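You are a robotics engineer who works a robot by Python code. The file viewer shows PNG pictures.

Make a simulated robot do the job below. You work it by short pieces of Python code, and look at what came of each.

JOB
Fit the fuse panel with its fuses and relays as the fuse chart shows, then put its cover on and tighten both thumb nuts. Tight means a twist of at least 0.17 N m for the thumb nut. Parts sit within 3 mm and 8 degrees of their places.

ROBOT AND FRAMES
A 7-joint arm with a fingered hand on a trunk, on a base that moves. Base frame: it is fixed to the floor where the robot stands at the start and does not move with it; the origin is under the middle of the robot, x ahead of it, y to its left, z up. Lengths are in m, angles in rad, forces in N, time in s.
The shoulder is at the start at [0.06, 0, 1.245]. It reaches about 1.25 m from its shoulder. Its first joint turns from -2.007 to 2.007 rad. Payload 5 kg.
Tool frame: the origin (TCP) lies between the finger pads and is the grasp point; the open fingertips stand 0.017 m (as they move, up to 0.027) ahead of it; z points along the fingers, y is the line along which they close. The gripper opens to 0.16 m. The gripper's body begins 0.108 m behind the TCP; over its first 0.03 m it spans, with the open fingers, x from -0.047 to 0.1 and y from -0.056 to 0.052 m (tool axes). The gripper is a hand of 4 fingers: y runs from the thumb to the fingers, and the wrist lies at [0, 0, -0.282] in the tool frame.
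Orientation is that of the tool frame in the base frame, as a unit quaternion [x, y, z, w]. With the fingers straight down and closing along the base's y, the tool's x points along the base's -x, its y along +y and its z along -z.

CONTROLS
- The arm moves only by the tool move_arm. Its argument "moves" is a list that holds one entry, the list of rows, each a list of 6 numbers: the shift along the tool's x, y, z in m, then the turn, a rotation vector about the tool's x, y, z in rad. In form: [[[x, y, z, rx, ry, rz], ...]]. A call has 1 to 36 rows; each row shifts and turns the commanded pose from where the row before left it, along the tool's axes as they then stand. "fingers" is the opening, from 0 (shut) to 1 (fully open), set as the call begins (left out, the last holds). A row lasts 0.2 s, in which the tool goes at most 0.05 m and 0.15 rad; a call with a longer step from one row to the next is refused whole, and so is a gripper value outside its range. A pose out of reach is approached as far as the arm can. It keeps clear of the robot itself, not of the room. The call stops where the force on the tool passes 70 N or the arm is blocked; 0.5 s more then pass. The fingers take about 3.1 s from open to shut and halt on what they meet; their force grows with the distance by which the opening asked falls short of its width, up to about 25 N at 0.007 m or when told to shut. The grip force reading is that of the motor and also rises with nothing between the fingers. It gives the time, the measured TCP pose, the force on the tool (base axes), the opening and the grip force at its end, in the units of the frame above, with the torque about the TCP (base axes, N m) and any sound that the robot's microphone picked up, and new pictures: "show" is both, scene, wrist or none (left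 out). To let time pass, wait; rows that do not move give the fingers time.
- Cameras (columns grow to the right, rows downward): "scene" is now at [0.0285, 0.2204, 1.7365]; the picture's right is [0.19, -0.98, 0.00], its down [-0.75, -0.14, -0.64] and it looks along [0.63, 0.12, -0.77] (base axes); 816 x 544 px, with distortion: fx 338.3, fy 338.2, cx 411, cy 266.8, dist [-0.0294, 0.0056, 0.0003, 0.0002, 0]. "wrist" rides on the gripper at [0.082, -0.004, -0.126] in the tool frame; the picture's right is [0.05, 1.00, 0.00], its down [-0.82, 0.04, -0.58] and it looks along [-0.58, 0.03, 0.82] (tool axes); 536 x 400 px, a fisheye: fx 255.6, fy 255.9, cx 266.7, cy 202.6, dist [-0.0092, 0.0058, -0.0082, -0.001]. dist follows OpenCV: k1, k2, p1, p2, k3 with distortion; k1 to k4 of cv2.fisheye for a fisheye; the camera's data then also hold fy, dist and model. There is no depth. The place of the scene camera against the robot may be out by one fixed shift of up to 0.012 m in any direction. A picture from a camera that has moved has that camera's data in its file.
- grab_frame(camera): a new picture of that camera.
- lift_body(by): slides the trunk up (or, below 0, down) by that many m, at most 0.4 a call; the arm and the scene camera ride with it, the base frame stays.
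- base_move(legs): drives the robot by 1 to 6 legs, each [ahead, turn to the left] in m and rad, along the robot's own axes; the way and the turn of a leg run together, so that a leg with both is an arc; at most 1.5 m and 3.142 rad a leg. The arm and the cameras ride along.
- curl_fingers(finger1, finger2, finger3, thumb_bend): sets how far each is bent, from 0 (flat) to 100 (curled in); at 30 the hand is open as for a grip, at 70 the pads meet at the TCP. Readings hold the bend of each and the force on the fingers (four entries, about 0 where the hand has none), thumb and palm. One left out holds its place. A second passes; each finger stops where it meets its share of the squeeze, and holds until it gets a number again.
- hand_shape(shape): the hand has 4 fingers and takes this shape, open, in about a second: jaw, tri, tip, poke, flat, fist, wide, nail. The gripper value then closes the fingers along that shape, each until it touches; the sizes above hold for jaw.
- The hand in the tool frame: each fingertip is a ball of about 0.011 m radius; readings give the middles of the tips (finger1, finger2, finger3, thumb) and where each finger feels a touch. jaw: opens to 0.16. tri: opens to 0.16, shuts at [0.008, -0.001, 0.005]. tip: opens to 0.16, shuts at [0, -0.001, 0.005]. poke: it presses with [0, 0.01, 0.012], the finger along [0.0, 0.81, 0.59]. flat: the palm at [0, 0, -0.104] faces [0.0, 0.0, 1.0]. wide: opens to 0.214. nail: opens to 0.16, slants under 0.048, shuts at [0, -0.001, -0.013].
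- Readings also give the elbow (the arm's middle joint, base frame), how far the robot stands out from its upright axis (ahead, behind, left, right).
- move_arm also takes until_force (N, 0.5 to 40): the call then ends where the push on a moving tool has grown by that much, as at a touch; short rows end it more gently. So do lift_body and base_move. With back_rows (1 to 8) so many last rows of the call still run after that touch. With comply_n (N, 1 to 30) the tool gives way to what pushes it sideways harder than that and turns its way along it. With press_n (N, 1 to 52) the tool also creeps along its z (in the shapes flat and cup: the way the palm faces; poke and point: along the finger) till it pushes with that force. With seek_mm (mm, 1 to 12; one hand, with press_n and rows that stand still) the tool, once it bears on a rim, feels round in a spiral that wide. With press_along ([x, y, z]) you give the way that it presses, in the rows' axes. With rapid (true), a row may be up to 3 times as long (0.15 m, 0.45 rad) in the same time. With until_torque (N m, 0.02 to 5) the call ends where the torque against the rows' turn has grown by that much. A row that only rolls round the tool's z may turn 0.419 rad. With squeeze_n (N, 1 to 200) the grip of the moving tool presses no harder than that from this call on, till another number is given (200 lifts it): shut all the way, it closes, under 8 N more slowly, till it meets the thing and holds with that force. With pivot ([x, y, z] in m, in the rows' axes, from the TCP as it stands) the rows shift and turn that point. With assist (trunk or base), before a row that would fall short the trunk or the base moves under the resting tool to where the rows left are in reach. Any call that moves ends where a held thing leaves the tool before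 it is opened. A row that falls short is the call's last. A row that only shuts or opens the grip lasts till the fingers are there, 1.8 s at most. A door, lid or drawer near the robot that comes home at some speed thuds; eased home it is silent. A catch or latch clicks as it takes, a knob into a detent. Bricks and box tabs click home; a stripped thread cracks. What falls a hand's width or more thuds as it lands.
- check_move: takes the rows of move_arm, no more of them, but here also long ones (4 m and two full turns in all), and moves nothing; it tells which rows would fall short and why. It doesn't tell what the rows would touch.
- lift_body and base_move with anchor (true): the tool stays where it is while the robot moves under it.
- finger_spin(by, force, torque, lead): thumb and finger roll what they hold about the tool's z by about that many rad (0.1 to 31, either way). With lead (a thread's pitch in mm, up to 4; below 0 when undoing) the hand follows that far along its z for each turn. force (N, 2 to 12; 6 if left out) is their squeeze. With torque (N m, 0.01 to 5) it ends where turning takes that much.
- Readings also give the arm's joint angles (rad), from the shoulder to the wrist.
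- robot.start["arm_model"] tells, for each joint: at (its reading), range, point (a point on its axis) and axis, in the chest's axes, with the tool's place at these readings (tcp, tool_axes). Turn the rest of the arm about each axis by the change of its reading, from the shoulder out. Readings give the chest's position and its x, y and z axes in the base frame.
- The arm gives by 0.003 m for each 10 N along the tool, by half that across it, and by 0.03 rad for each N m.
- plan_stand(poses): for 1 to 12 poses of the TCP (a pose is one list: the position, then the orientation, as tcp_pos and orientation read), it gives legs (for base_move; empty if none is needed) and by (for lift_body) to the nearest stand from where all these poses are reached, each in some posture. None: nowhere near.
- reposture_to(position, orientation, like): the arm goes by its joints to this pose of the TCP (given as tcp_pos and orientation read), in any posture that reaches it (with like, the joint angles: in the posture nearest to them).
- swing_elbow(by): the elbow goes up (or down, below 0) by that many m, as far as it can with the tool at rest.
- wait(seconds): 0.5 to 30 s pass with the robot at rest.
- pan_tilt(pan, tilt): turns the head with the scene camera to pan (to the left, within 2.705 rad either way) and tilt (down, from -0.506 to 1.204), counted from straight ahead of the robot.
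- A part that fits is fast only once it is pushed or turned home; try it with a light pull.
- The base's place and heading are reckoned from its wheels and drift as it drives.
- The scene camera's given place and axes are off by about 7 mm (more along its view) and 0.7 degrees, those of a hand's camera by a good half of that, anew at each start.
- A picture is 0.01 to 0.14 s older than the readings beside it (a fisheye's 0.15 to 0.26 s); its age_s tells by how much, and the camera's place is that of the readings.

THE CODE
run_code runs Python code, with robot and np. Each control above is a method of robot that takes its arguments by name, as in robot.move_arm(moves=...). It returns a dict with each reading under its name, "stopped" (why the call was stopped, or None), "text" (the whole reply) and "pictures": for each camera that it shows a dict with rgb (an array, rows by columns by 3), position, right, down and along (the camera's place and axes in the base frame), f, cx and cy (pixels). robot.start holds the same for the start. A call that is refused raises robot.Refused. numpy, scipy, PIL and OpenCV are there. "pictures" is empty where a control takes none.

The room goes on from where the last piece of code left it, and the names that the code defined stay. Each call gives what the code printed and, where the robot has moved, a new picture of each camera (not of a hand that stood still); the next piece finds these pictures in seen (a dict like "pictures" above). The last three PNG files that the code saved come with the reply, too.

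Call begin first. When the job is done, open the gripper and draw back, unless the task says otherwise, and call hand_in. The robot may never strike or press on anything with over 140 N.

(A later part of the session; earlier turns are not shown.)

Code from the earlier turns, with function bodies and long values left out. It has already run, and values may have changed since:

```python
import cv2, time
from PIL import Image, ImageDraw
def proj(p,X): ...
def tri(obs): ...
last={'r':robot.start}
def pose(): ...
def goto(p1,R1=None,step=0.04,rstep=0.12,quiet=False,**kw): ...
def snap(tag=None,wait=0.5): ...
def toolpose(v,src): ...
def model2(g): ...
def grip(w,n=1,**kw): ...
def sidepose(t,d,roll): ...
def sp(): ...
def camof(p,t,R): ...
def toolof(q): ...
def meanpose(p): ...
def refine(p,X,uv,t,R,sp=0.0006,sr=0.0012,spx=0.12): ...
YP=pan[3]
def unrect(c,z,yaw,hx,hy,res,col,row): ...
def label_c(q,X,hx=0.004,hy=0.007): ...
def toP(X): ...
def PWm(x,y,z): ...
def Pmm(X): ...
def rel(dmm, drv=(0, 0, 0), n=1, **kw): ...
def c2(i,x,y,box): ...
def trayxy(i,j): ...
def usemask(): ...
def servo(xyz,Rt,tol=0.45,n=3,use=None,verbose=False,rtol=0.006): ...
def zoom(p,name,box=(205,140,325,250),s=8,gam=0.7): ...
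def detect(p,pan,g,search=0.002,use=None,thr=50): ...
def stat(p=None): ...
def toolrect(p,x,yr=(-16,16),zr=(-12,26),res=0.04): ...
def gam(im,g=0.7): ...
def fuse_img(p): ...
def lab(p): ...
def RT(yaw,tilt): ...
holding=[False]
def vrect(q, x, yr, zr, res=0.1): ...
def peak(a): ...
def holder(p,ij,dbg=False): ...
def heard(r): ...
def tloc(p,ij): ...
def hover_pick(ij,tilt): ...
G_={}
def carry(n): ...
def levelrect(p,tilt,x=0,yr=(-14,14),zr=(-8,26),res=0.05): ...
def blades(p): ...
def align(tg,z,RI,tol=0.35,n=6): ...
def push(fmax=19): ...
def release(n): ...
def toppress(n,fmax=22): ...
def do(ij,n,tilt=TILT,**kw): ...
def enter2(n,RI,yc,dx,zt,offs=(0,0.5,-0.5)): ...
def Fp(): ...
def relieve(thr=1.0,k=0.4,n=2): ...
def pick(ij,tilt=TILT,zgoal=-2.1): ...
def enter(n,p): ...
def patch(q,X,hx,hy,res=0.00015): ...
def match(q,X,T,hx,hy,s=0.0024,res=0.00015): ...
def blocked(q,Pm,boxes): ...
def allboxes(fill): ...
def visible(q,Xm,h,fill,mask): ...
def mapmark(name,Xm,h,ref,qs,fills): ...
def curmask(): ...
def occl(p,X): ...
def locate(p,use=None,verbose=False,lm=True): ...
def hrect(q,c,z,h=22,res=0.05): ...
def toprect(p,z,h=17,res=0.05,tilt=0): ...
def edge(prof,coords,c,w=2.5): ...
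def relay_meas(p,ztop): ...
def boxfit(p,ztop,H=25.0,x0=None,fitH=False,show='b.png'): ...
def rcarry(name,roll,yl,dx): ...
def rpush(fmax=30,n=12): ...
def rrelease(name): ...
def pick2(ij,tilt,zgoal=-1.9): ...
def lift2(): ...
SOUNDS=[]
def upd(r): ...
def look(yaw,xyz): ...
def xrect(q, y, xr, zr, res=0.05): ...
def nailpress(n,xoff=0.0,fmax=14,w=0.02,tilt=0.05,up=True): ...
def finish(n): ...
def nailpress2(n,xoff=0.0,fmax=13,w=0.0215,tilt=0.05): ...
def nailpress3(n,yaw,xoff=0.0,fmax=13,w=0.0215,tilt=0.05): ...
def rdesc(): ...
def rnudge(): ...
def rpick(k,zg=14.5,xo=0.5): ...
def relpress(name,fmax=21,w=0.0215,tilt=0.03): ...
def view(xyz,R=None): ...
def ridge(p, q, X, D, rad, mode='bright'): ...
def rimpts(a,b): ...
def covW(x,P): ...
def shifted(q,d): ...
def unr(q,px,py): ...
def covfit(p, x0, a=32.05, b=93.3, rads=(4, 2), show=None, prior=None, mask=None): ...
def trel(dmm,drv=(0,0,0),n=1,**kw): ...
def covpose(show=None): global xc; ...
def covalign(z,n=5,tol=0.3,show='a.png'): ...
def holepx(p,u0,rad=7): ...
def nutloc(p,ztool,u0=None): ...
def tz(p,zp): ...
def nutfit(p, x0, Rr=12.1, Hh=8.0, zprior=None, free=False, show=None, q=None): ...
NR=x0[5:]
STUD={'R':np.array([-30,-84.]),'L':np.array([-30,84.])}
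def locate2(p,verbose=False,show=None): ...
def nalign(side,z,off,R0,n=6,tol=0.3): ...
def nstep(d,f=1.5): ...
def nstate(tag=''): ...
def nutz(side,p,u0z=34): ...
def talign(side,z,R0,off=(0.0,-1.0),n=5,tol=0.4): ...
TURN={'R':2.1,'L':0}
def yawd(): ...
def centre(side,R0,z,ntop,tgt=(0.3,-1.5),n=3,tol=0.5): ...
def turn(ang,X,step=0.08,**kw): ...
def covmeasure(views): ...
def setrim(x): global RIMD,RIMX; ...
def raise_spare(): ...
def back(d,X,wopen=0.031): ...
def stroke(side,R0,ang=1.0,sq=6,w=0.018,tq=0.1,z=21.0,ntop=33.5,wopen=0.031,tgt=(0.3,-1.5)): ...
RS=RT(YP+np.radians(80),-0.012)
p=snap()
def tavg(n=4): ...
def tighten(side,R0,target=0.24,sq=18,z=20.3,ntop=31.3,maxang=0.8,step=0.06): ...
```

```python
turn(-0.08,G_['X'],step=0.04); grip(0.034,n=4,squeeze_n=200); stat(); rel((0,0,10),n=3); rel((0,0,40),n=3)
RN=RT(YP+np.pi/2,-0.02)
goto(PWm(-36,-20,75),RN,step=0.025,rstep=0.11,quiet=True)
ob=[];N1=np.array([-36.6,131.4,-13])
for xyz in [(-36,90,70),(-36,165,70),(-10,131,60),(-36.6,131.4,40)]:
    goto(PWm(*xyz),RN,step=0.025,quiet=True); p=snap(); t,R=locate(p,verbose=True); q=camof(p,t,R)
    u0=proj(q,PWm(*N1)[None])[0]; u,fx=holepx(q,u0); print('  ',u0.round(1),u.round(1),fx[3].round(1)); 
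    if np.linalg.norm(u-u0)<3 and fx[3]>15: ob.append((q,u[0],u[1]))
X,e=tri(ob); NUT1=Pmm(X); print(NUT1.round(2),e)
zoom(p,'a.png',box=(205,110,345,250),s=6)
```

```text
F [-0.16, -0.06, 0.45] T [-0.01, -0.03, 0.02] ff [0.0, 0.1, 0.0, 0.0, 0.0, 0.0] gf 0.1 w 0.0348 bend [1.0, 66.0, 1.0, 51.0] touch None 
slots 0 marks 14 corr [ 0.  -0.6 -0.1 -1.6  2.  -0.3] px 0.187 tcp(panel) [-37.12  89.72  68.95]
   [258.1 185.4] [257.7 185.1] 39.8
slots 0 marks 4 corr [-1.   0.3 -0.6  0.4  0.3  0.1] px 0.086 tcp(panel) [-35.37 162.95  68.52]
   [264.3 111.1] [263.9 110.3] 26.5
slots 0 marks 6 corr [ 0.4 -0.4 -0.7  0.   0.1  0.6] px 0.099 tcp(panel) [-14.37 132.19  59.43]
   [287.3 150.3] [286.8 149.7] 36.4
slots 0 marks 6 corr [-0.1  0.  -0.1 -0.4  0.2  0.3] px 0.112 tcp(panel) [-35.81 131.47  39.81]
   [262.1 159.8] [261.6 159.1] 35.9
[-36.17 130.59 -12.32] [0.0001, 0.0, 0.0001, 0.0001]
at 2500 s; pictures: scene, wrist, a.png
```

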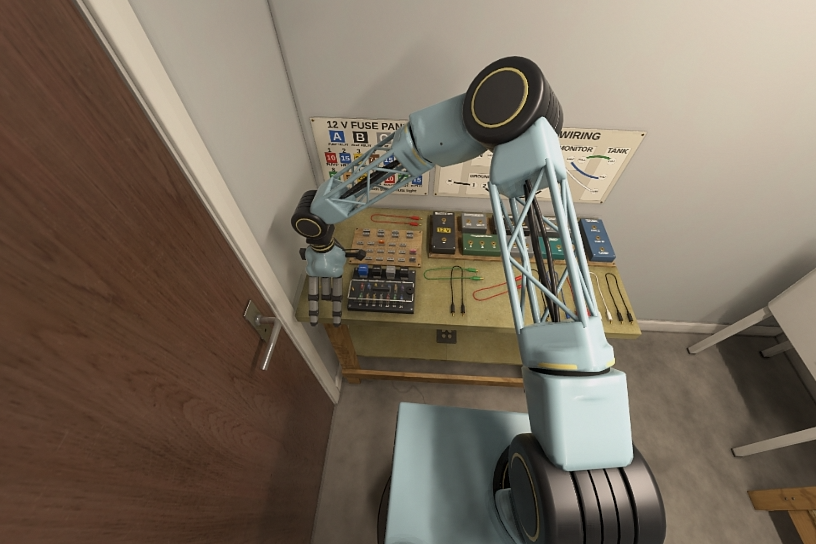

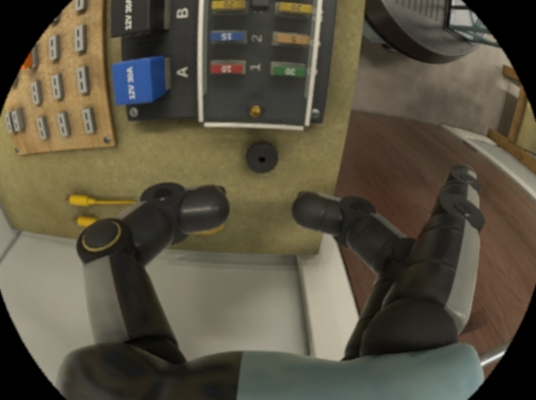

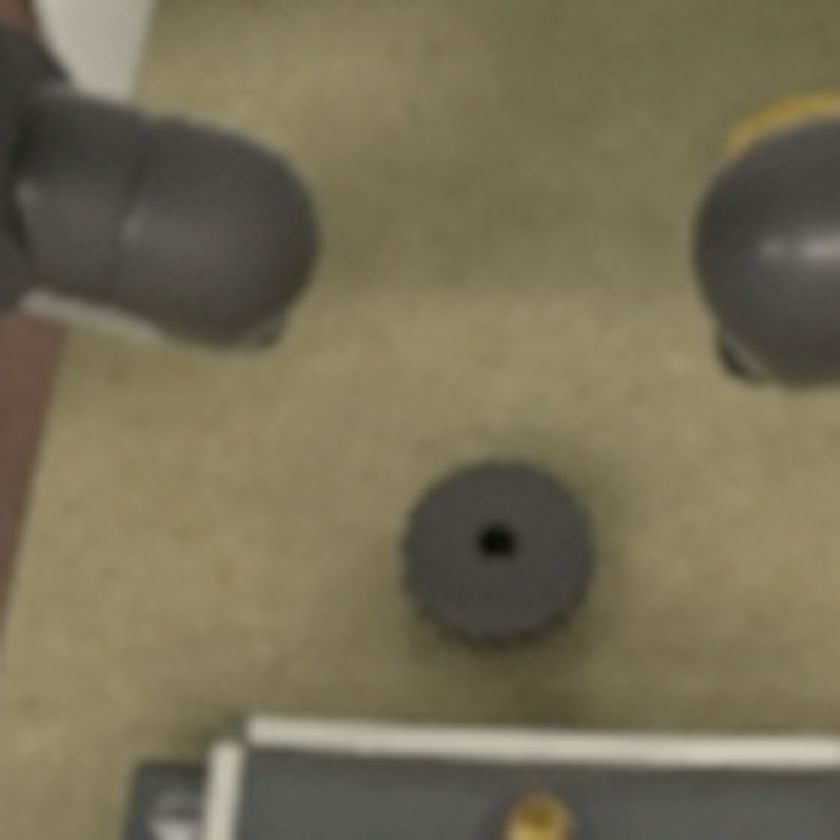

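```python
p=snap(); print(Pmm(locate(p)[0]).round(1), round(yawd(),1)); stat()
NT=NUT1[2]
goto(PWm(NUT1[0]-1.0,NUT1[1],15),RN,step=0.008,quiet=True)
goto(PWm(NUT1[0]-1.0,NUT1[1],-4),RN,step=0.005,quiet=True,until_force=3); p=snap(); X,u=nutloc(p,tz(p,NT)); print(X.round(2)); stat()
trel((X[0]-0.3,X[1]+1.2,10),n=5,until_force=2); p=snap(); X,u=nutloc(p,tz(p,NT)); print(X.round(2)); stat()
trel((X[0]-0.3,X[1]+1.2,5),n=4,until_force=2)
for k in range(8):
    r=trel((0,0,1.4),n=3,until_force=2); p=snap(); X,u=nutloc(p,tz(p,NT)); print(X.round(2),Pmm(meanpose(p)[0]).round(1)); stat()
    if last['r']['mean force'][2]>1.2: break
zoom(p,'a.png',box=(205,150,345,260),s=6)
```

```text
[-35.8 131.5  39.8] 90.0
  F [0.23, -0.09, -0.28] T [0.02, -0.03, 0.02] ff [0.1, 0.1, 0.0, 0.0, 0.0, 0.1] gf 0.1 w 0.0348 bend [1.0, 66.0, 1.0, 51.0] touch None 
[-0.24 -1.05  9.61]
  F [0.15, -0.29, 0.48] T [0.01, 0.03, 0.0] ff [0.0, 0.0, 0.0, 0.0, 0.1, 0.0] gf 0.1 w 0.0348 bend [1.0, 66.0, 1.0, 51.0] touch None 
[ 0.98 -1.66 -0.73]
  F [0.38, 0.25, 0.0] T [-0.01, 0.03, 0.0] ff [0.0, 0.0, 0.0, 0.0, 0.0, 0.1] gf 0.1 w 0.0348 bend [1.0, 66.0, 1.0, 51.0] touch None 
[ 0.22 -0.6  -8.3 ] [-37.1 130.9 -20.6]
  F [0.09, -0.13, 0.22] T [-0.02, 0.01, 0.0] ff [0.2, 0.0, 0.0, 0.1, 0.1, 0.0] gf 0.1 w 0.0348 bend [1.0, 66.0, 1.0, 51.0] touch None 
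[-0.26 -0.51 -8.64] [-36.6 131.2 -21. ]
  F [0.21, 0.13, -0.19] T [-0.05, 0.01, 0.0] ff [0.1, 0.1, 0.0, 0.1, 0.0, 0.0] gf 0.1 w 0.0348 bend [1.0, 66.0, 1.0, 51.0] touch None 
[-0.11 -0.32 -9.73] [-35.8 131.3 -22. ]
  F [0.2, -0.15, 0.11] T [-0.01, -0.02, -0.01] ff [0.0, 0.0, 0.0, 0.0, 0.1, 0.1] gf 0.0 w 0.0348 bend [1.0, 66.0, 1.0, 51.0] touch None 
[  0.02  -0.09 -12.18] [-36.5 130.7 -24.5]
  F [-0.12, 0.48, 0.25] T [0.02, -0.02, -0.01] ff [0.0, 0.0, 0.0, 0.0, 0.0, 0.0] gf 0.0 w 0.0348 bend [1.0, 66.0, 1.0, 51.0] touch None 
[  0.43   0.02 -13.72] [-35.8 131.2 -26. ]
  F [-0.37, 0.38, -0.38] T [0.01, -0.02, -0.02] ff [0.0, 0.0, 0.1, 0.0, 0.0, 0.1] gf 0.1 w 0.0348 bend [1.0, 66.0, 1.0, 51.0] touch None 
[  0.16   0.22 -13.56] [-36.2 131.5 -25.9]
  F [0.34, -0.27, 2.33] T [0.02, -0.09, -0.03] ff [0.0, 0.1, 0.1, 0.1, 2.3, 0.0] gf 0.1 w 0.0344 bend [1.0, 66.0, 1.0, 52.0] touch [None, None, None, [0.0007, -0.0303, -0.001]]
at 2515 s; pictures: scene, wrist, a.png
```

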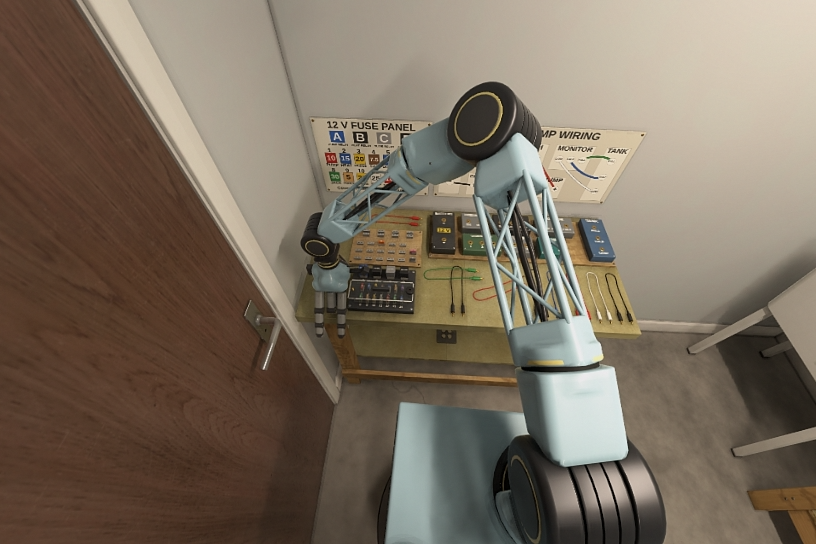

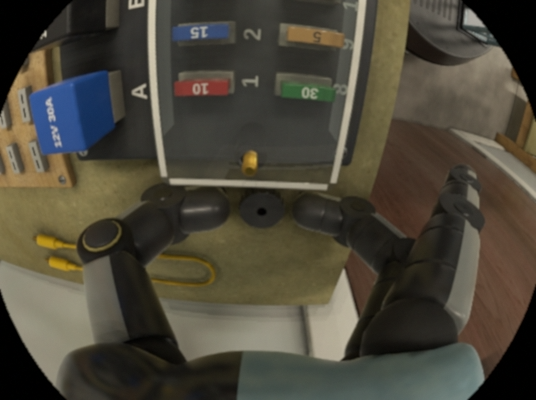

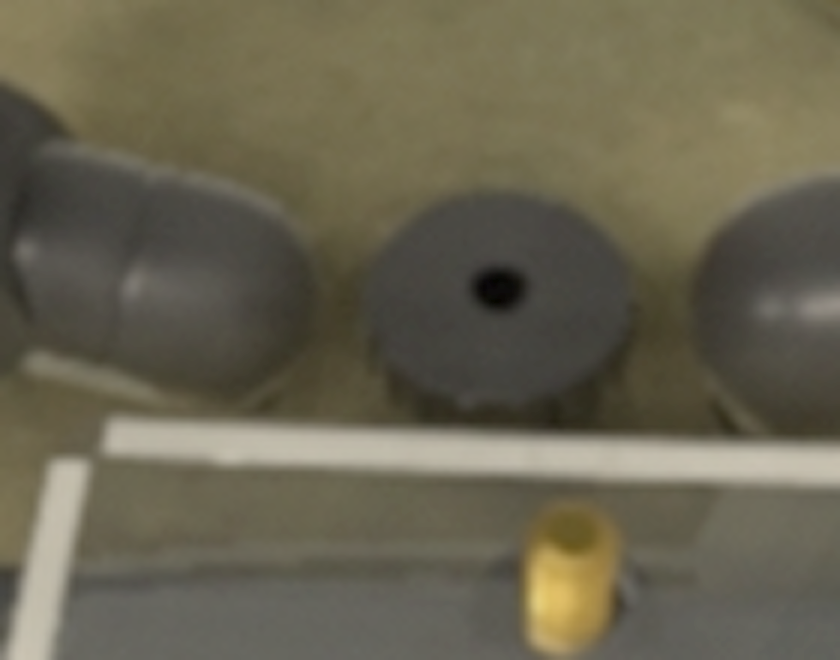

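```python
trel((0,0.8,-0.4),n=1); p0=snap(); stat()
grip(0.018,n=1,squeeze_n=6); upd(robot.wait(seconds=0.5)); stat(); raise_spare(); upd(robot.wait(seconds=0.5)); stat()
ims=[]
for d in (4,4,12):
    r=rel((0,0,d),n=4); p=snap(wait=0.7); stat(); X,u=nutloc(p,-13.3); print(X.round(2))
holding[0]=True
rel((0,0,25),n=5); p=snap(); xn,im=nutfit(p,[X[0],X[1],-13.3,0,0],Rr=NR[0],Hh=NR[1]); stat()
Image.fromarray(im).save('a.png')
```

```text
F [0.37, -0.03, 1.43] T [0.0, -0.04, 0.05] ff [0.0, 0.0, 0.0, 0.1, 1.5, 0.1] gf 0.1 w 0.0343 bend [1.0, 66.0, 1.0, 52.0] touch [None, None, None, [0.0006, -0.0301, -0.0009]] 
  F [-0.01, -0.17, 0.24] T [0.02, 0.01, 0.02] ff [0.0, 5.2, 0.1, 0.1, 5.6, 0.0] gf 5.5 w 0.0196 bend [21.0, 71.0, 22.0, 55.0] touch [None, [0.0001, 0.0118, -0.0121], None, [-0.0005, -0.0138, -0.0127]] 
  F [0.28, -0.04, 0.25] T [0.0, 0.01, -0.02] ff [0.0, 5.1, 0.0, 0.1, 5.5, 0.0] gf 5.4 w 0.1377 bend [0.0, 71.0, 1.0, 55.0] touch [None, [0.0009, 0.011, -0.0128], None, [-0.0008, -0.0138, -0.013]] 
  F [0.15, -0.01, -0.08] T [-0.03, 0.0, 0.0] ff [0.1, 5.0, 0.1, 0.0, 5.0, 0.1] gf 5.1 w 0.1377 bend [0.0, 71.0, 1.0, 55.0] touch [None, [0.0012, 0.0116, -0.0118], None, [-0.0006, -0.0126, -0.0141]] 
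[  0.23  -1.37 -13.3 ]
  F [0.25, 0.03, 0.02] T [0.01, -0.04, 0.01] ff [0.0, 5.1, 0.0, 0.0, 5.1, 0.1] gf 5.3 w 0.1377 bend [0.0, 71.0, 1.0, 55.0] touch [None, [0.0005, 0.0111, -0.0118], None, [-0.0007, -0.0135, -0.0144]] 
[  0.24  -1.35 -13.3 ]
  F [-0.21, -0.39, -0.11] T [-0.01, 0.01, 0.02] ff [0.1, 5.0, 0.0, 0.0, 5.0, 0.0] gf 4.7 w 0.1377 bend [0.0, 71.0, 1.0, 55.0] touch [None, [0.0011, 0.0108, -0.0119], None, [-0.0008, -0.0127, -0.0142]] 
[  0.25  -1.42 -13.3 ]
nut [  0.188  -1.39  -13.235   0.036   0.031  12.151   8.573] sd [0.154 0.059 0.239 0.012 0.01 ]
  F [0.2, -0.34, -0.14] T [0.0, 0.01, 0.02] ff [0.0, 5.0, 0.0, 0.1, 5.1, 0.1] gf 5.5 w 0.1377 bend [0.0, 71.0, 1.0, 55.0] touch [None, [0.0008, 0.0115, -0.0117], None, [-0.0008, -0.0122, -0.014]]
at 2528 s; pictures: scene, wrist, a.png
```

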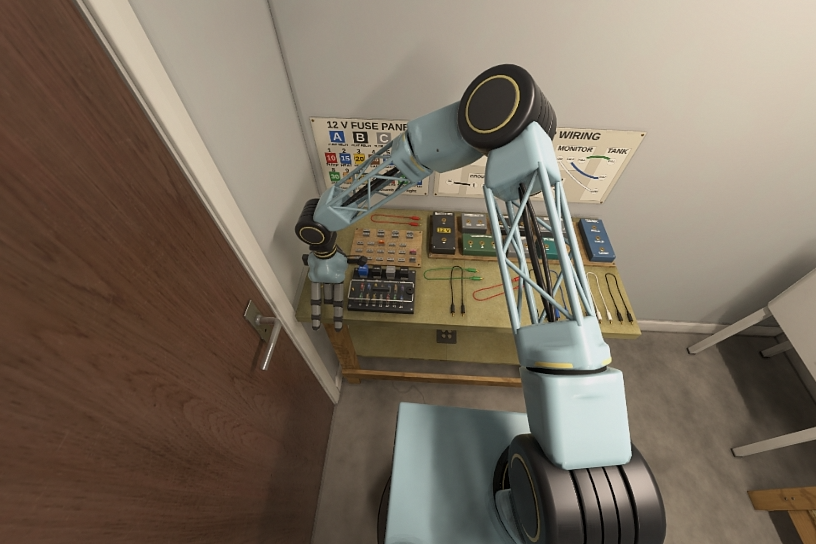

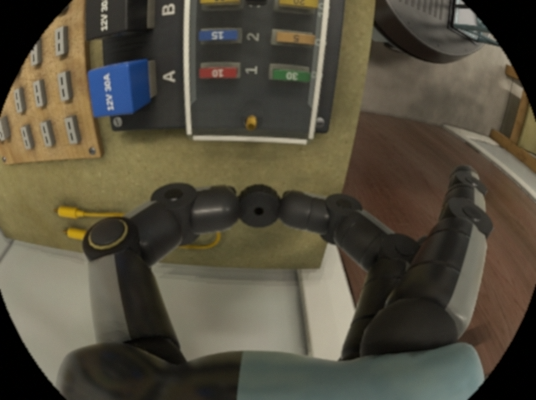

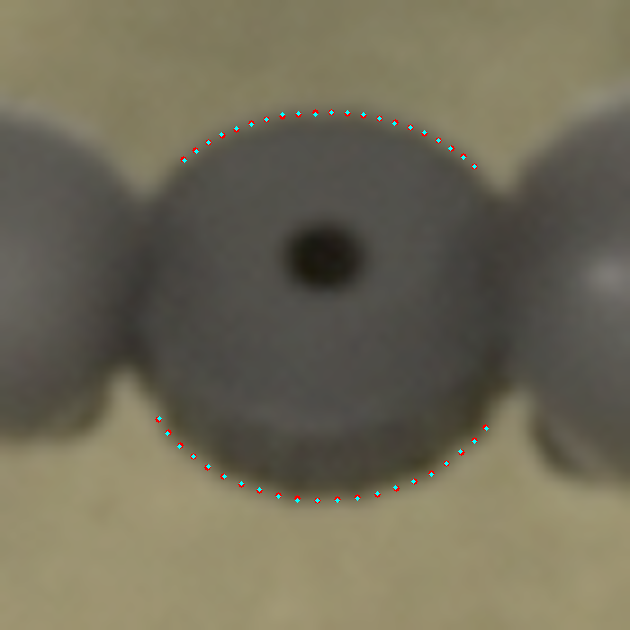

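```python
rel((0,0,50),n=5)
xcv,QS=covmeasure([(90,(-10,120,72)),(80,(-10,-40,72)),(0,(30,-40,75)),(0,(-10,20,75)),(-70,(-20,0,72))]); setrim(xcv)
ob=[]
for q in (QS[1],QS[2],QS[3]):
    u,_=holepx(q,proj(q,PWm(-30,-84,31.5)[None])[0]); ob.append((q,u[0],u[1]))
X,e=tri(ob); print('right nut top',Pmm(X).round(2),e)
RL=RT(YP+np.radians(-28),-0.025); OFF=[0.5,-1.75,-1.3]
r=goto(PWm(-30,84,68),RL,step=0.02,rstep=0.11); print(r['joint angles'])
p,N=nalign('L',55,OFF,RL,n=1,tol=0.6); print(Pmm(locate(p,verbose=True)[0]).round(2)); t,R=locate2(p,True); q=camof(p,t,R); im2=zoom(p,None,box=(215,130,315,250),s=6)
for z,r_ in ((17.5,2.5),(28,1.5)):
    for a in np.arange(0,6.28,0.5):
        u=proj(q,PWm(-30+r_*np.cos(a),84+r_*np.sin(a),z)[None])[0]; cv2.circle(im2,(int((315-u[0]-.5)*6),int((250-u[1]-.5)*6)),1,(255,0,0) if z>20 else (0,255,0),-1)
Image.fromarray(im2).save('a.png'); print(nutloc(p,-13.3)[0].round(2))
```

```text
slots 0 marks 9 corr [-0.6  0.  -0.7  0.1  1.1  1.6] px 0.174 tcp(panel) [-11.91 121.33  70.18]
slots 0 marks 9 corr [ 0.5  0.2  0.3 -0.2  0.1  0.6] px 0.116 tcp(panel) [-11.03 -39.54  72.94]
slots 0 marks 16 corr [ 0.6  0.2 -0.  -1.   1.6 -0.4] px 0.124 tcp(panel) [ 30.75 -39.91  75.27]
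slots 0 marks 24 corr [ 0.1 -0.9  0.   0.4  1.4  0.8] px 0.104 tcp(panel) [-9.57 19.16 73.56]
slots 0 marks 9 corr [ 0.1  0.3 -0.2 -0.2  0.9  0.8] px 0.158 tcp(panel) [-21.28  -0.59  73.57]
cover [-29.305   0.56   19.333   0.001   0.001  -0.001] holes [-29.19  84.56  19.38] [-29.42 -83.44  19.29]
right nut top [-29.97 -84.28  32.49] [0.0003, 0.0008, 0.0005]
t 2542.9 pos [0.583, 0.5778, 0.9434] q [0.124, 0.992, 0.014, 0.003] F [0.2, -0.3, -0.8] T [0.01, -0.06, -0.02] w 0.1379 ff [0.0, 4.8, 0.0, 0.0, 5.0, 0.1] stop None
[-0.332, 0.764, 0.483, 1.913, -0.602, 0.581, 0.087]
  nut bottom [-32.33  81.4   69.89] rim 32 er [-0.005  0.001  0.004] [ 0.1 -0.2 -0.3]
  nut bottom [-29.29  84.07  55.47] rim 27 er [-0.006  0.001  0.005] [ 0.1  0.2 -0.3]
slots 0 marks 9 corr [ 0.2 -0.6  0.3 -0.   0.6 -0.1] px 0.045 tcp(panel) [-28.15  85.6   54.42]
[-28.15  85.6   54.42]
rim pts 27 corr [ 0.3 -0.8  0.1 -0.  -0.1 -0.5] rms 0.94 tcp [-28.    85.41  54.22]
[  0.29  -1.49 -13.3 ]
at 2545 s; pictures: scene, wrist, a.png
```

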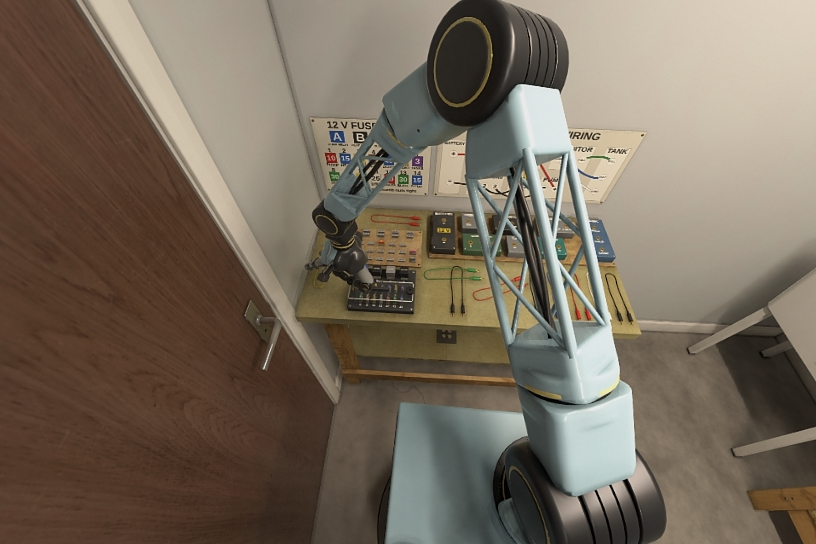

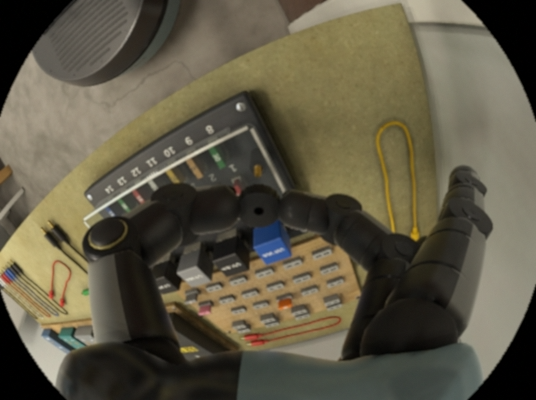

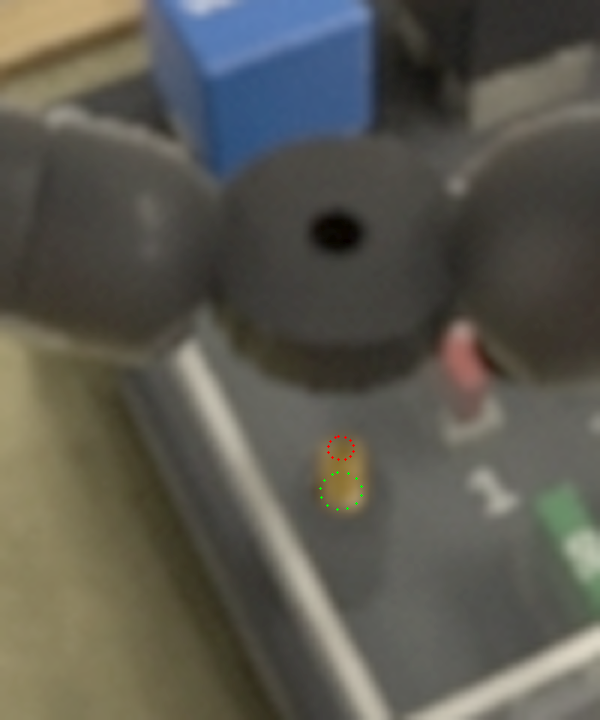

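```python
p,N=nalign('L',38,OFF,RL,n=1,tol=0.6); p,N=nalign('L',31,OFF,RL,n=6,tol=0.35)
for k in range(14):
    F=Fp(); d=np.where(np.abs(F[:2])>0.6,np.clip(F[:2]*0.5,-0.7,0.7),0)
    if N[2]>28.5: d=d+np.where(np.abs(STUD['L']-N[:2])>0.4,(STUD['L']-N[:2])*0.6,0)
    r=rel((d[0],d[1],-0.9 if F[2]<1.6 else 0),n=2); p,N=nstate(str(d.round(1)))
    F=Fp()
    if (F[2]>1.6 and np.abs(F[:2]).max()<0.8) or F[2]>3.5: break
zoom(p,'a.png',box=(215,150,315,250),s=7)
```

```text
nut bottom [-29.29  83.96  55.53] rim 27 er [-0.006  0.001  0.005] [ 0.1  0.1 -0.6]
  nut bottom [-29.51  83.91  37.47] rim 19 er [-0.005  0.002  0.004] [ 0.4 -0.1  0. ]
  nut bottom [-29.52  83.95  37.52] rim 19 er [-0.005  0.002  0.004] [ 0.1 -0.1 -0. ]
  nut bottom [-30.48  84.67  30.84] rim 16 er [0.003 0.005 0.005] [-0.1 -0.  -0.2]
  nut bottom [-30.4   83.87  30.78] rim 16 er [0.003 0.004 0.005] [-0.3  0.  -0.4]
  nut bottom [-30.39  83.9   30.78] rim 16 er [0.003 0.004 0.004] [ 0.  -0.4 -0.1]
  nut bottom [-30.39  83.9   30.78] rim 16 er [0.003 0.004 0.004] [-0.7 -0.4  0. ]
  nut bottom [-29.26  84.17  31.5 ] rim 16 er [0.002 0.004 0.005] [-0.2 -0.2 -0.2]
  nut bottom [-29.26  84.16  31.47] rim 16 er [0.002 0.004 0.005] [-0.1 -0.2 -0.1]
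   [-0.4  0. ] N [-29.92  84.26  30.4 ] inhand [ 0.3  -1.48] [ 0.3  0.5 -0.2] [0.0, 0.01, 0.01] 5.0 4.9
   [0. 0.] N [-29.8   84.48  29.08] inhand [ 0.31 -1.48] [-0.1  0.3 -0.1] [-0.01, 0.01, 0.01] 4.9 4.8
   [ 0.  -0.3] N [-29.7   83.69  28.95] inhand [ 0.3  -1.46] [0.1 0.6 0.2] [0.0, -0.01, 0.01] 4.8 4.9
   [0. 0.] N [-29.49  84.    27.46] inhand [ 0.32 -1.47] [-0.4  0.1 -0.1] [0.01, 0.01, 0.0] 4.9 5.0
   [0. 0.] N [-29.37  83.88  26.83] inhand [ 0.34 -1.53] [-0.1 -0.2 -0.2] [0.01, 0.01, 0.01] 4.8 4.9
   [0. 0.] N [-29.43  84.05  25.55] inhand [ 0.82 -1.54] [-0.8 -0.  -0.2] [0.02, 0.0, -0.02] 4.8 5.3
   [-0.4  0. ] N [-30.21  84.03  24.61] inhand [ 1.15 -1.5 ] [-0.2  0.8 -0.6] [0.02, -0.02, 0.05] 5.0 4.8
   [0.  0.4] N [-30.22  84.25  24.37] inhand [ 0.87 -1.66] [-0.3 -0.4  0.8] [0.02, -0.01, 0.02] 4.8 5.5
   [0. 0.] N [-30.3   84.34  23.99] inhand [ 0.47 -1.67] [-0.3 -1.1  2.3] [0.01, -0.02, -0.02] 5.1 6.0
   [ 0.  -0.5] N [-30.28  84.33  23.92] inhand [ 0.46 -1.69] [-0.5 -0.4  2. ] [-0.02, -0.01, -0.01] 5.2 6.0
at 2565 s; pictures: scene, wrist, a.png
```

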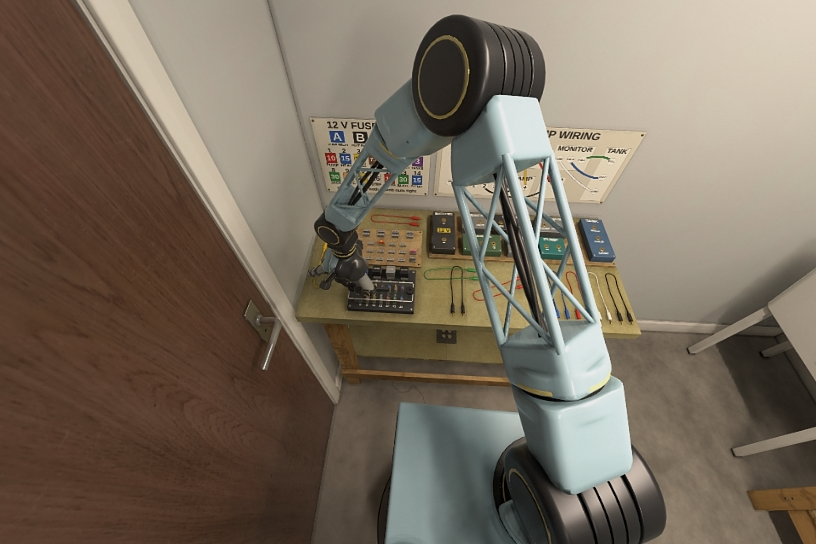

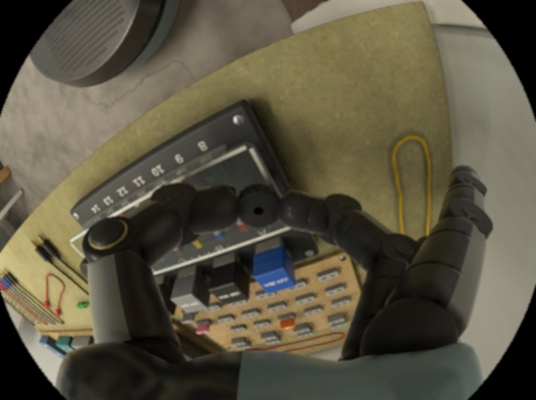

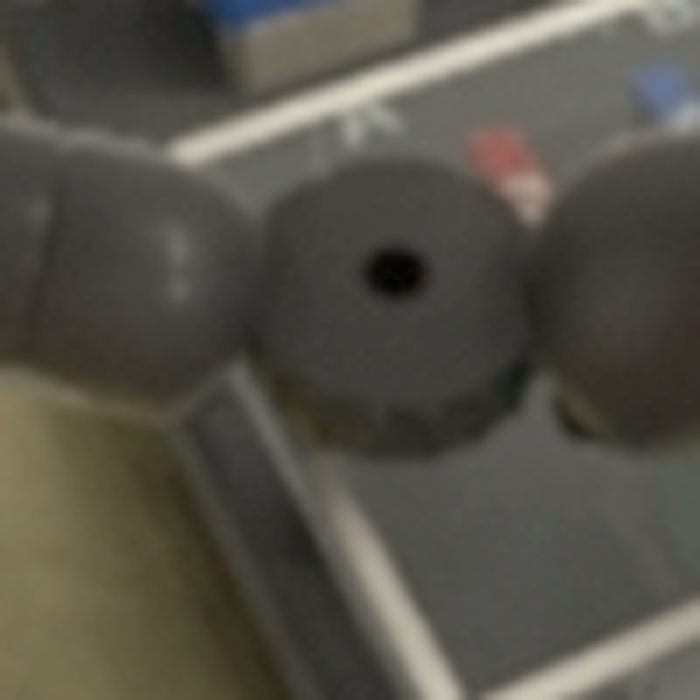

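```python
y0=yawd(); X=np.array([0.5,-1.6]); r=turn(1.0,X,until_torque=0.1); print(r['stopped']); p,N=nstate('turned'); stat(); d=np.radians(y0-yawd()); TURN['L']=d; print(d)
za=zoom(p,None,box=(215,150,315,250),s=7); Image.fromarray(p['rgb']).save('b.png')
if not r['stopped']:
    holding[0]=False
    if not back(d,X):
        for i in range(4):
            if stroke('L',RL,ang=1.0,tq=0.09,z=21.8,ntop=35.8-TURN['L']*0.127): break
p=snap(); Image.fromarray(np.hstack([za,zoom(p,None,box=(215,150,315,250),s=7)])).save('a.png')
```

```text
None
   turned N [-30.    83.89  23.88] inhand [ 1.29 -1.38] [0.3 2.3 0.8] [-0.02, -0.01, 0.03] 5.3 4.8
  F [-0.25, 2.26, 0.84] T [-0.02, -0.01, 0.03] ff [0.0, 5.3, 0.0, 0.0, 4.8, 0.1] gf 5.1 w 0.1375 bend [0.0, 71.0, 1.0, 55.0] touch [None, [-0.0001, 0.0109, -0.0124], None, [-0.0013, -0.0127, -0.0148]] 
0.999922274796944
z 20.9 nutz 35.29 [ 0.07 -0.  ] X [ 0.1 -1.2] grip 4.6,4.4 turned 0.99 total 2.0 F [-0.3  2.   0.6] T -0.01 [-0.05, 0.0, 0.0] [0.1, 5.0, 0.0, 0.0, 4.8, 0.0] None
z 22.2 nutz 35.13 [ 0.24 -0.  ] X [ 0.3 -1.4] grip 5.1,3.8 turned 0.99 total 3.0 F [1.  2.  0.8] T -0.02 [-0.03, -0.03, 0.0] [0.0, 5.1, 0.0, 0.0, 4.0, 0.0] None
z 21.4 nutz 35.12 [ 0.15 -0.  ] X [ 0.7 -1.5] grip 4.2,4.8 turned 1.00 total 4.0 F [-0.5 -1.5  0.1] T 0.01 [0.03, 0.0, 0.06] [0.1, 4.1, 0.0, 0.0, 4.8, 0.0] None
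z 21.5 nutz 34.92 [ 0.26 -0.  ] X [-0.2 -1.2] grip 4.5,3.8 turned 1.00 total 5.0 F [-0.8  1.  -0.2] T 0.0 [-0.01, -0.01, 0.02] [0.1, 4.2, 0.0, 0.0, 4.7, 0.0] None
at 2635 s; pictures: scene, wrist, b.png, a.png
```

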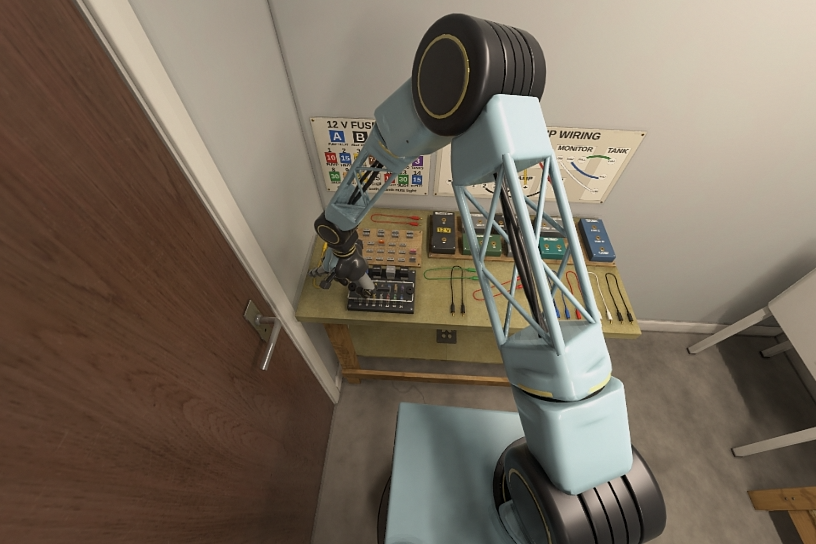

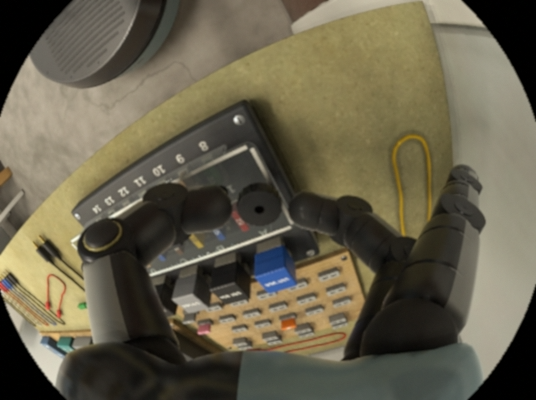

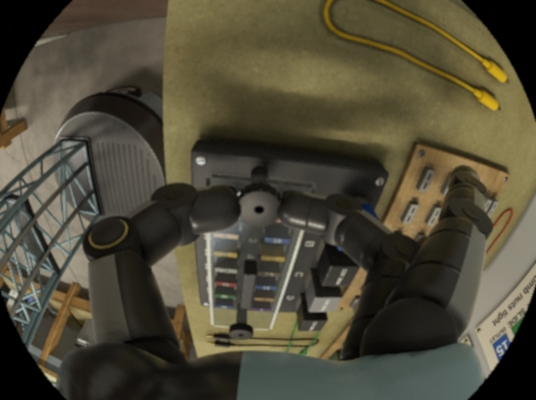

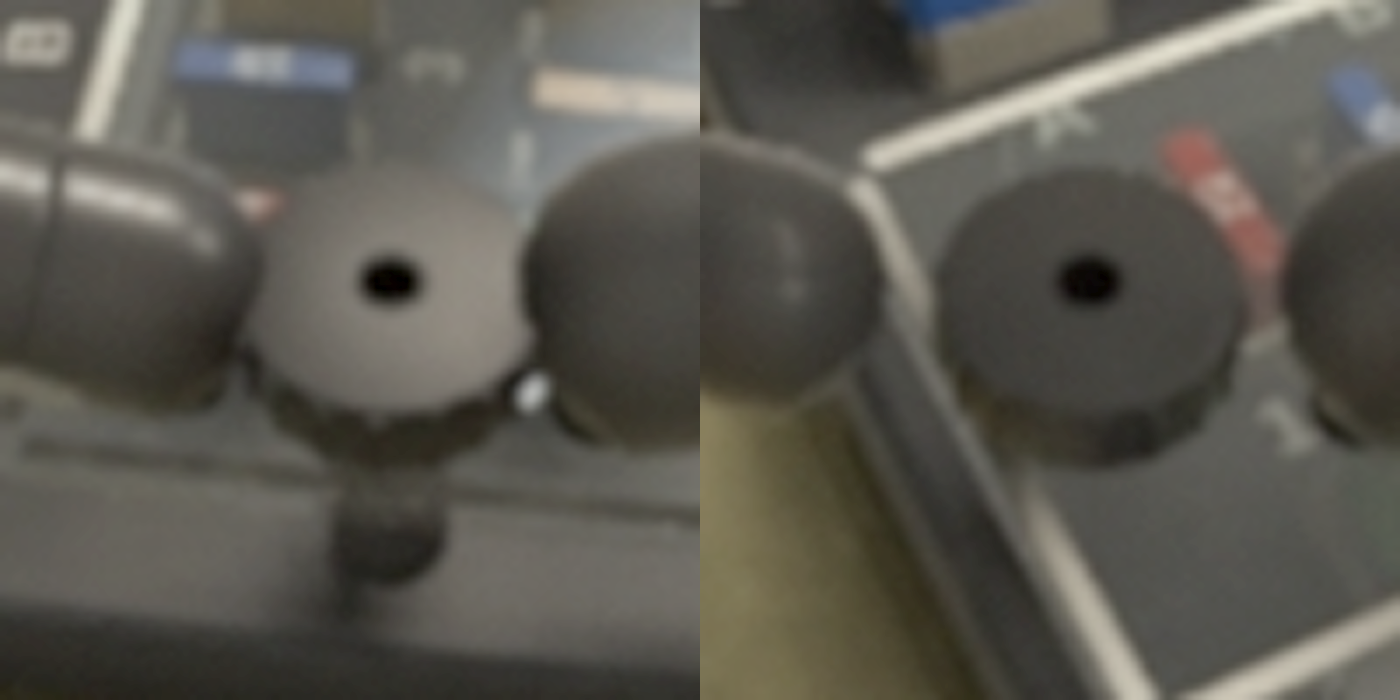

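```python
for i in range(12):
    if stroke('L',RL,ang=1.0,tq=0.09,z=21.3,ntop=35.5-TURN['L']*0.127): break
p=snap(); zoom(p,'a.png',box=(215,150,315,250),s=7)
```

```text
z 21.1 nutz 34.82 [ 0.07 -0.  ] X [ 0.4 -1.5] grip 4.0,5.6 turned 1.00 total 6.0 F [-0.8 -0.6  0.4] T 0.01 [0.0, 0.0, -0.01] [0.0, 4.6, 0.1, 0.0, 5.3, 0.0] None
z 21.3 nutz 34.67 [ 0.15 -0.  ] X [-0.  -1.6] grip 5.4,5.2 turned 1.00 total 7.0 F [ 2.4 -0.2  0.9] T -0.01 [-0.01, 0.0, 0.06] [0.0, 6.9, 0.0, 0.0, 4.1, 0.0] None
z 21.0 nutz 34.54 [0.07 0.  ] X [ 0.2 -1.7] grip 5.2,5.5 turned 1.00 total 8.0 F [-0.6 -0.8  0.6] T -0.01 [0.0, -0.01, 0.01] [0.0, 5.3, 0.0, 0.0, 5.9, 0.0] None
z 21.5 nutz 34.47 [0.09 0.  ] X [-0.1 -1.9] grip 4.0,4.3 turned 1.00 total 9.0 F [-0.  -0.1  0.7] T -0.03 [-0.01, -0.01, 0.03] [0.0, 4.3, 0.0, 0.0, 4.5, 0.0] None
z 21.4 nutz 34.31 [0.09 0.  ] X [ 0.6 -1.4] grip 5.3,3.6 turned 0.99 total 10.0 F [2.3 0.3 0.4] T 0.0 [-0.01, 0.03, 0.02] [0.1, 6.0, 0.1, 0.0, 3.7, 0.0] None
z 20.8 nutz 34.18 [ 0.04 -0.  ] X [ 0.5 -1.5] grip 5.1,5.3 turned 0.99 total 11.0 F [ 1.5 -0.2  0.2] T -0.02 [0.01, 0.01, 0.01] [0.0, 5.4, 0.0, 0.1, 3.8, 0.1] None
z 20.8 nutz 34.05 [0.1 0. ] X [ 0.8 -1.8] grip 3.3,5.5 turned 1.00 total 12.0 F [-0.4 -0.   0.3] T 0.01 [-0.04, 0.0, 0.03] [0.0, 4.0, 0.1, 0.0, 5.1, 0.0] None
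z 21.2 nutz 34.0 [ 0.09 -0.  ] X [ 0.4 -1.4] grip 5.1,3.9 turned 0.99 total 13.0 F [ 2.7 -0.1  1. ] T -0.02 [0.01, 0.06, 0.04] [0.1, 6.4, 0.0, 0.1, 3.6, 0.0] None
z 21.5 nutz 33.92 [ 0.15 -0.  ] X [ 0.4 -1.3] grip 5.3,5.3 turned 1.00 total 14.0 F [ 0.1 -0.4  0.5] T 0.01 [0.01, -0.04, 0.0] [0.0, 5.6, 0.0, 0.0, 5.7, 0.0] None
z 21.3 nutz 33.75 [ 0.17 -0.  ] X [ 0.3 -1.5] grip 5.5,5.0 turned 1.00 total 14.9 F [2.9 0.7 0.8] T 0.01 [-0.02, 0.05, 0.04] [0.0, 6.8, 0.1, 0.1, 3.9, 0.0] None
z 20.8 nutz 33.62 [ 0.2 -0. ] X [-0.3 -1.4] grip 4.7,4.1 turned 1.00 total 15.9 F [2.8 0.3 0.2] T 0.03 [-0.05, 0.02, 0.05] [0.0, 6.0, 0.0, 0.0, 3.3, 0.0] None
z 21.2 nutz 33.53 [0.11 0.  ] X [ 0.2 -1.8] grip 4.4,5.1 turned 0.99 total 16.9 F [-2.   0.7  0.5] T -0.05 [-0.01, 0.0, 0.02] [0.1, 4.6, 0.0, 0.0, 6.2, 0.0] None
at 2822 s; pictures: scene, wrist, a.png
```

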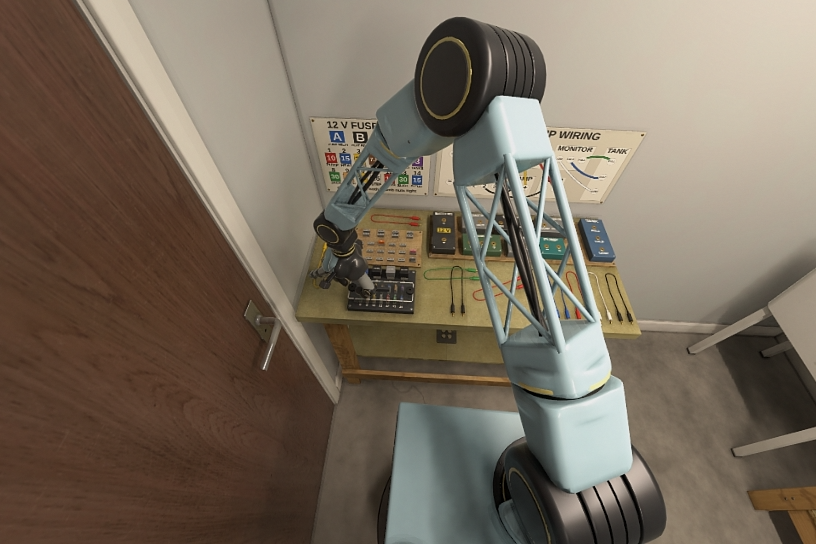

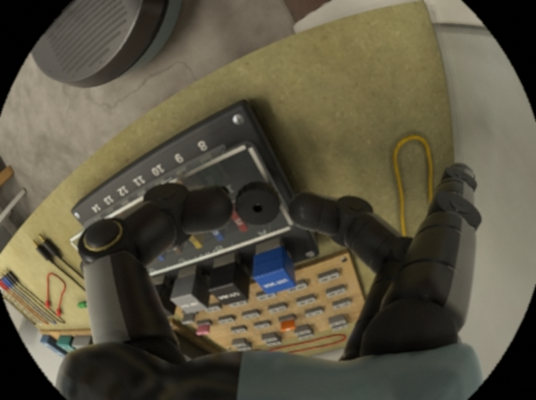

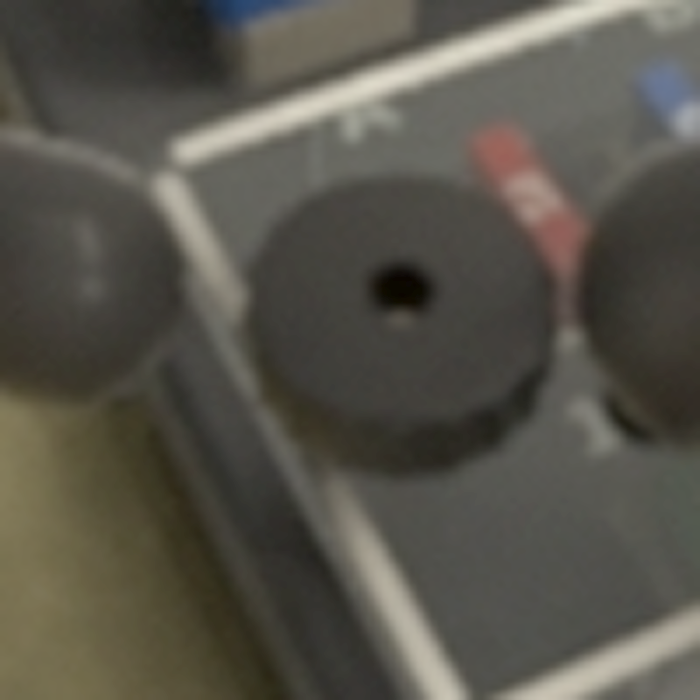

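```python
RL=RT(YP+np.radians(-28),-0.02)
for i in range(13):
    if stroke('L',RL,ang=1.0,tq=0.09,z=20.8,ntop=max(32.0,35.5-TURN['L']*0.125)): break
p=snap(); stat(); zoom(p,'a.png',box=(215,150,315,250),s=7)
```

```text
z 20.5 nutz 33.64 [ 0.06 -0.  ] X [ 0.5 -1.1] grip 5.3,5.1 turned 1.00 total 17.9 F [-0.8 -0.8  0.5] T 0.04 [0.0, -0.02, 0.04] [0.0, 5.5, 0.0, 0.0, 6.2, 0.1] None
z 20.8 nutz 33.38 [0.16 0.  ] X [ 0.3 -1.4] grip 5.0,4.5 turned 1.00 total 18.9 F [-0.5  1.7  0.3] T 0.03 [0.0, 0.0, 0.04] [0.1, 4.9, 0.0, 0.0, 4.9, 0.0] None
z 20.8 nutz 33.64 [0.11 0.  ] X [ 0.5 -1.2] grip 4.9,3.2 turned 1.00 total 19.9 F [-1.  -0.8 -0.5] T -0.03 [-0.01, -0.01, -0.01] [0.0, 3.5, 0.0, 0.0, 4.5, 0.0] None
z 21.1 nutz 33.03 [0.18 0.  ] X [-0.1 -1.5] grip 3.9,4.3 turned 1.00 total 20.9 F [-1.1  2.1 -0.1] T 0.02 [-0.06, -0.02, 0.02] [0.1, 4.1, 0.0, 0.0, 4.3, 0.0] None
z 20.9 nutz 33.06 [0.18 0.  ] X [ 0.3 -1.2] grip 5.1,4.8 turned 1.00 total 21.9 F [ 0.  -0.7  0. ] T -0.03 [0.02, -0.04, 0.04] [0.0, 4.6, 0.0, 0.0, 4.6, 0.0] None
z 21.3 nutz 32.66 [0.09 0.  ] X [ 0.  -1.3] grip 2.0,2.4 turned 0.99 total 22.9 F [-0.6  0.7  0.5] T -0.01 [-0.03, -0.05, 0.02] [0.0, 2.2, 0.0, 0.0, 2.5, 0.0] None
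z 19.9 nutz 32.91 [0.12 0.  ] X [ 1.2 -1.5] grip 4.7,5.6 turned 1.00 total 23.9 F [0.2 1.7 0.3] T -0.03 [-0.03, 0.01, 0.04] [0.0, 4.8, 0.1, 0.1, 4.5, 0.0] None
z 20.8 nutz 32.44 [0.13 0.  ] X [ 0.5 -1.8] grip 4.6,5.9 turned 0.99 total 24.9 F [-0.9 -0.2  0.7] T 0.04 [0.01, -0.05, 0.03] [0.1, 4.7, 0.0, 0.0, 5.7, 0.0] None
z 20.7 nutz 32.42 [0.13 0.  ] X [ 0.3 -1.5] grip 4.9,4.3 turned 1.00 total 25.9 F [-0.   0.2 -0.2] T -0.03 [-0.02, 0.05, -0.02] [0.1, 4.3, 0.0, 0.1, 4.5, 0.1] None
z 20.9 nutz 32.52 [ 0.08 -0.  ] X [ 0.3 -1.2] grip 4.9,4.8 turned 1.00 total 26.9 F [2.5 0.4 0.8] T 0.02 [-0.02, 0.02, 0.05] [0.0, 5.7, 0.0, 0.0, 3.5, 0.0] None
z 20.8 nutz 32.28 [0.16 0.  ] X [ 0.2 -1.4] grip 4.8,4.3 turned 1.00 total 27.9 F [2.  1.5 0.3] T 0.02 [-0.01, 0.02, 0.01] [0.0, 5.5, 0.1, 0.1, 3.2, 0.0] None
z 20.6 nutz 32.27 [0.1 0. ] X [-0.  -1.9] grip 4.1,5.1 turned 0.95 total 28.9 F [-0.9 -1.   1.1] T 0.04 [0.0, -0.01, 0.09] [0.0, 5.2, 0.0, 0.0, 6.1, 0.0] stopped in row 12: the torque grew by the amount asked; the commanded pose is now the measured one
  F [-0.62, -0.63, 0.5] T [0.0, -0.01, 0.11] ff [0.1, 5.2, 0.0, 0.0, 5.9, 0.0] gf 5.6 w 0.139 bend [0.0, 72.0, 1.0, 54.0] touch [None, [-0.0027, 0.0101, -0.0122], None, [0.0009, -0.0136, -0.0122]]
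at 3006 s; pictures: scene, wrist, a.png
```

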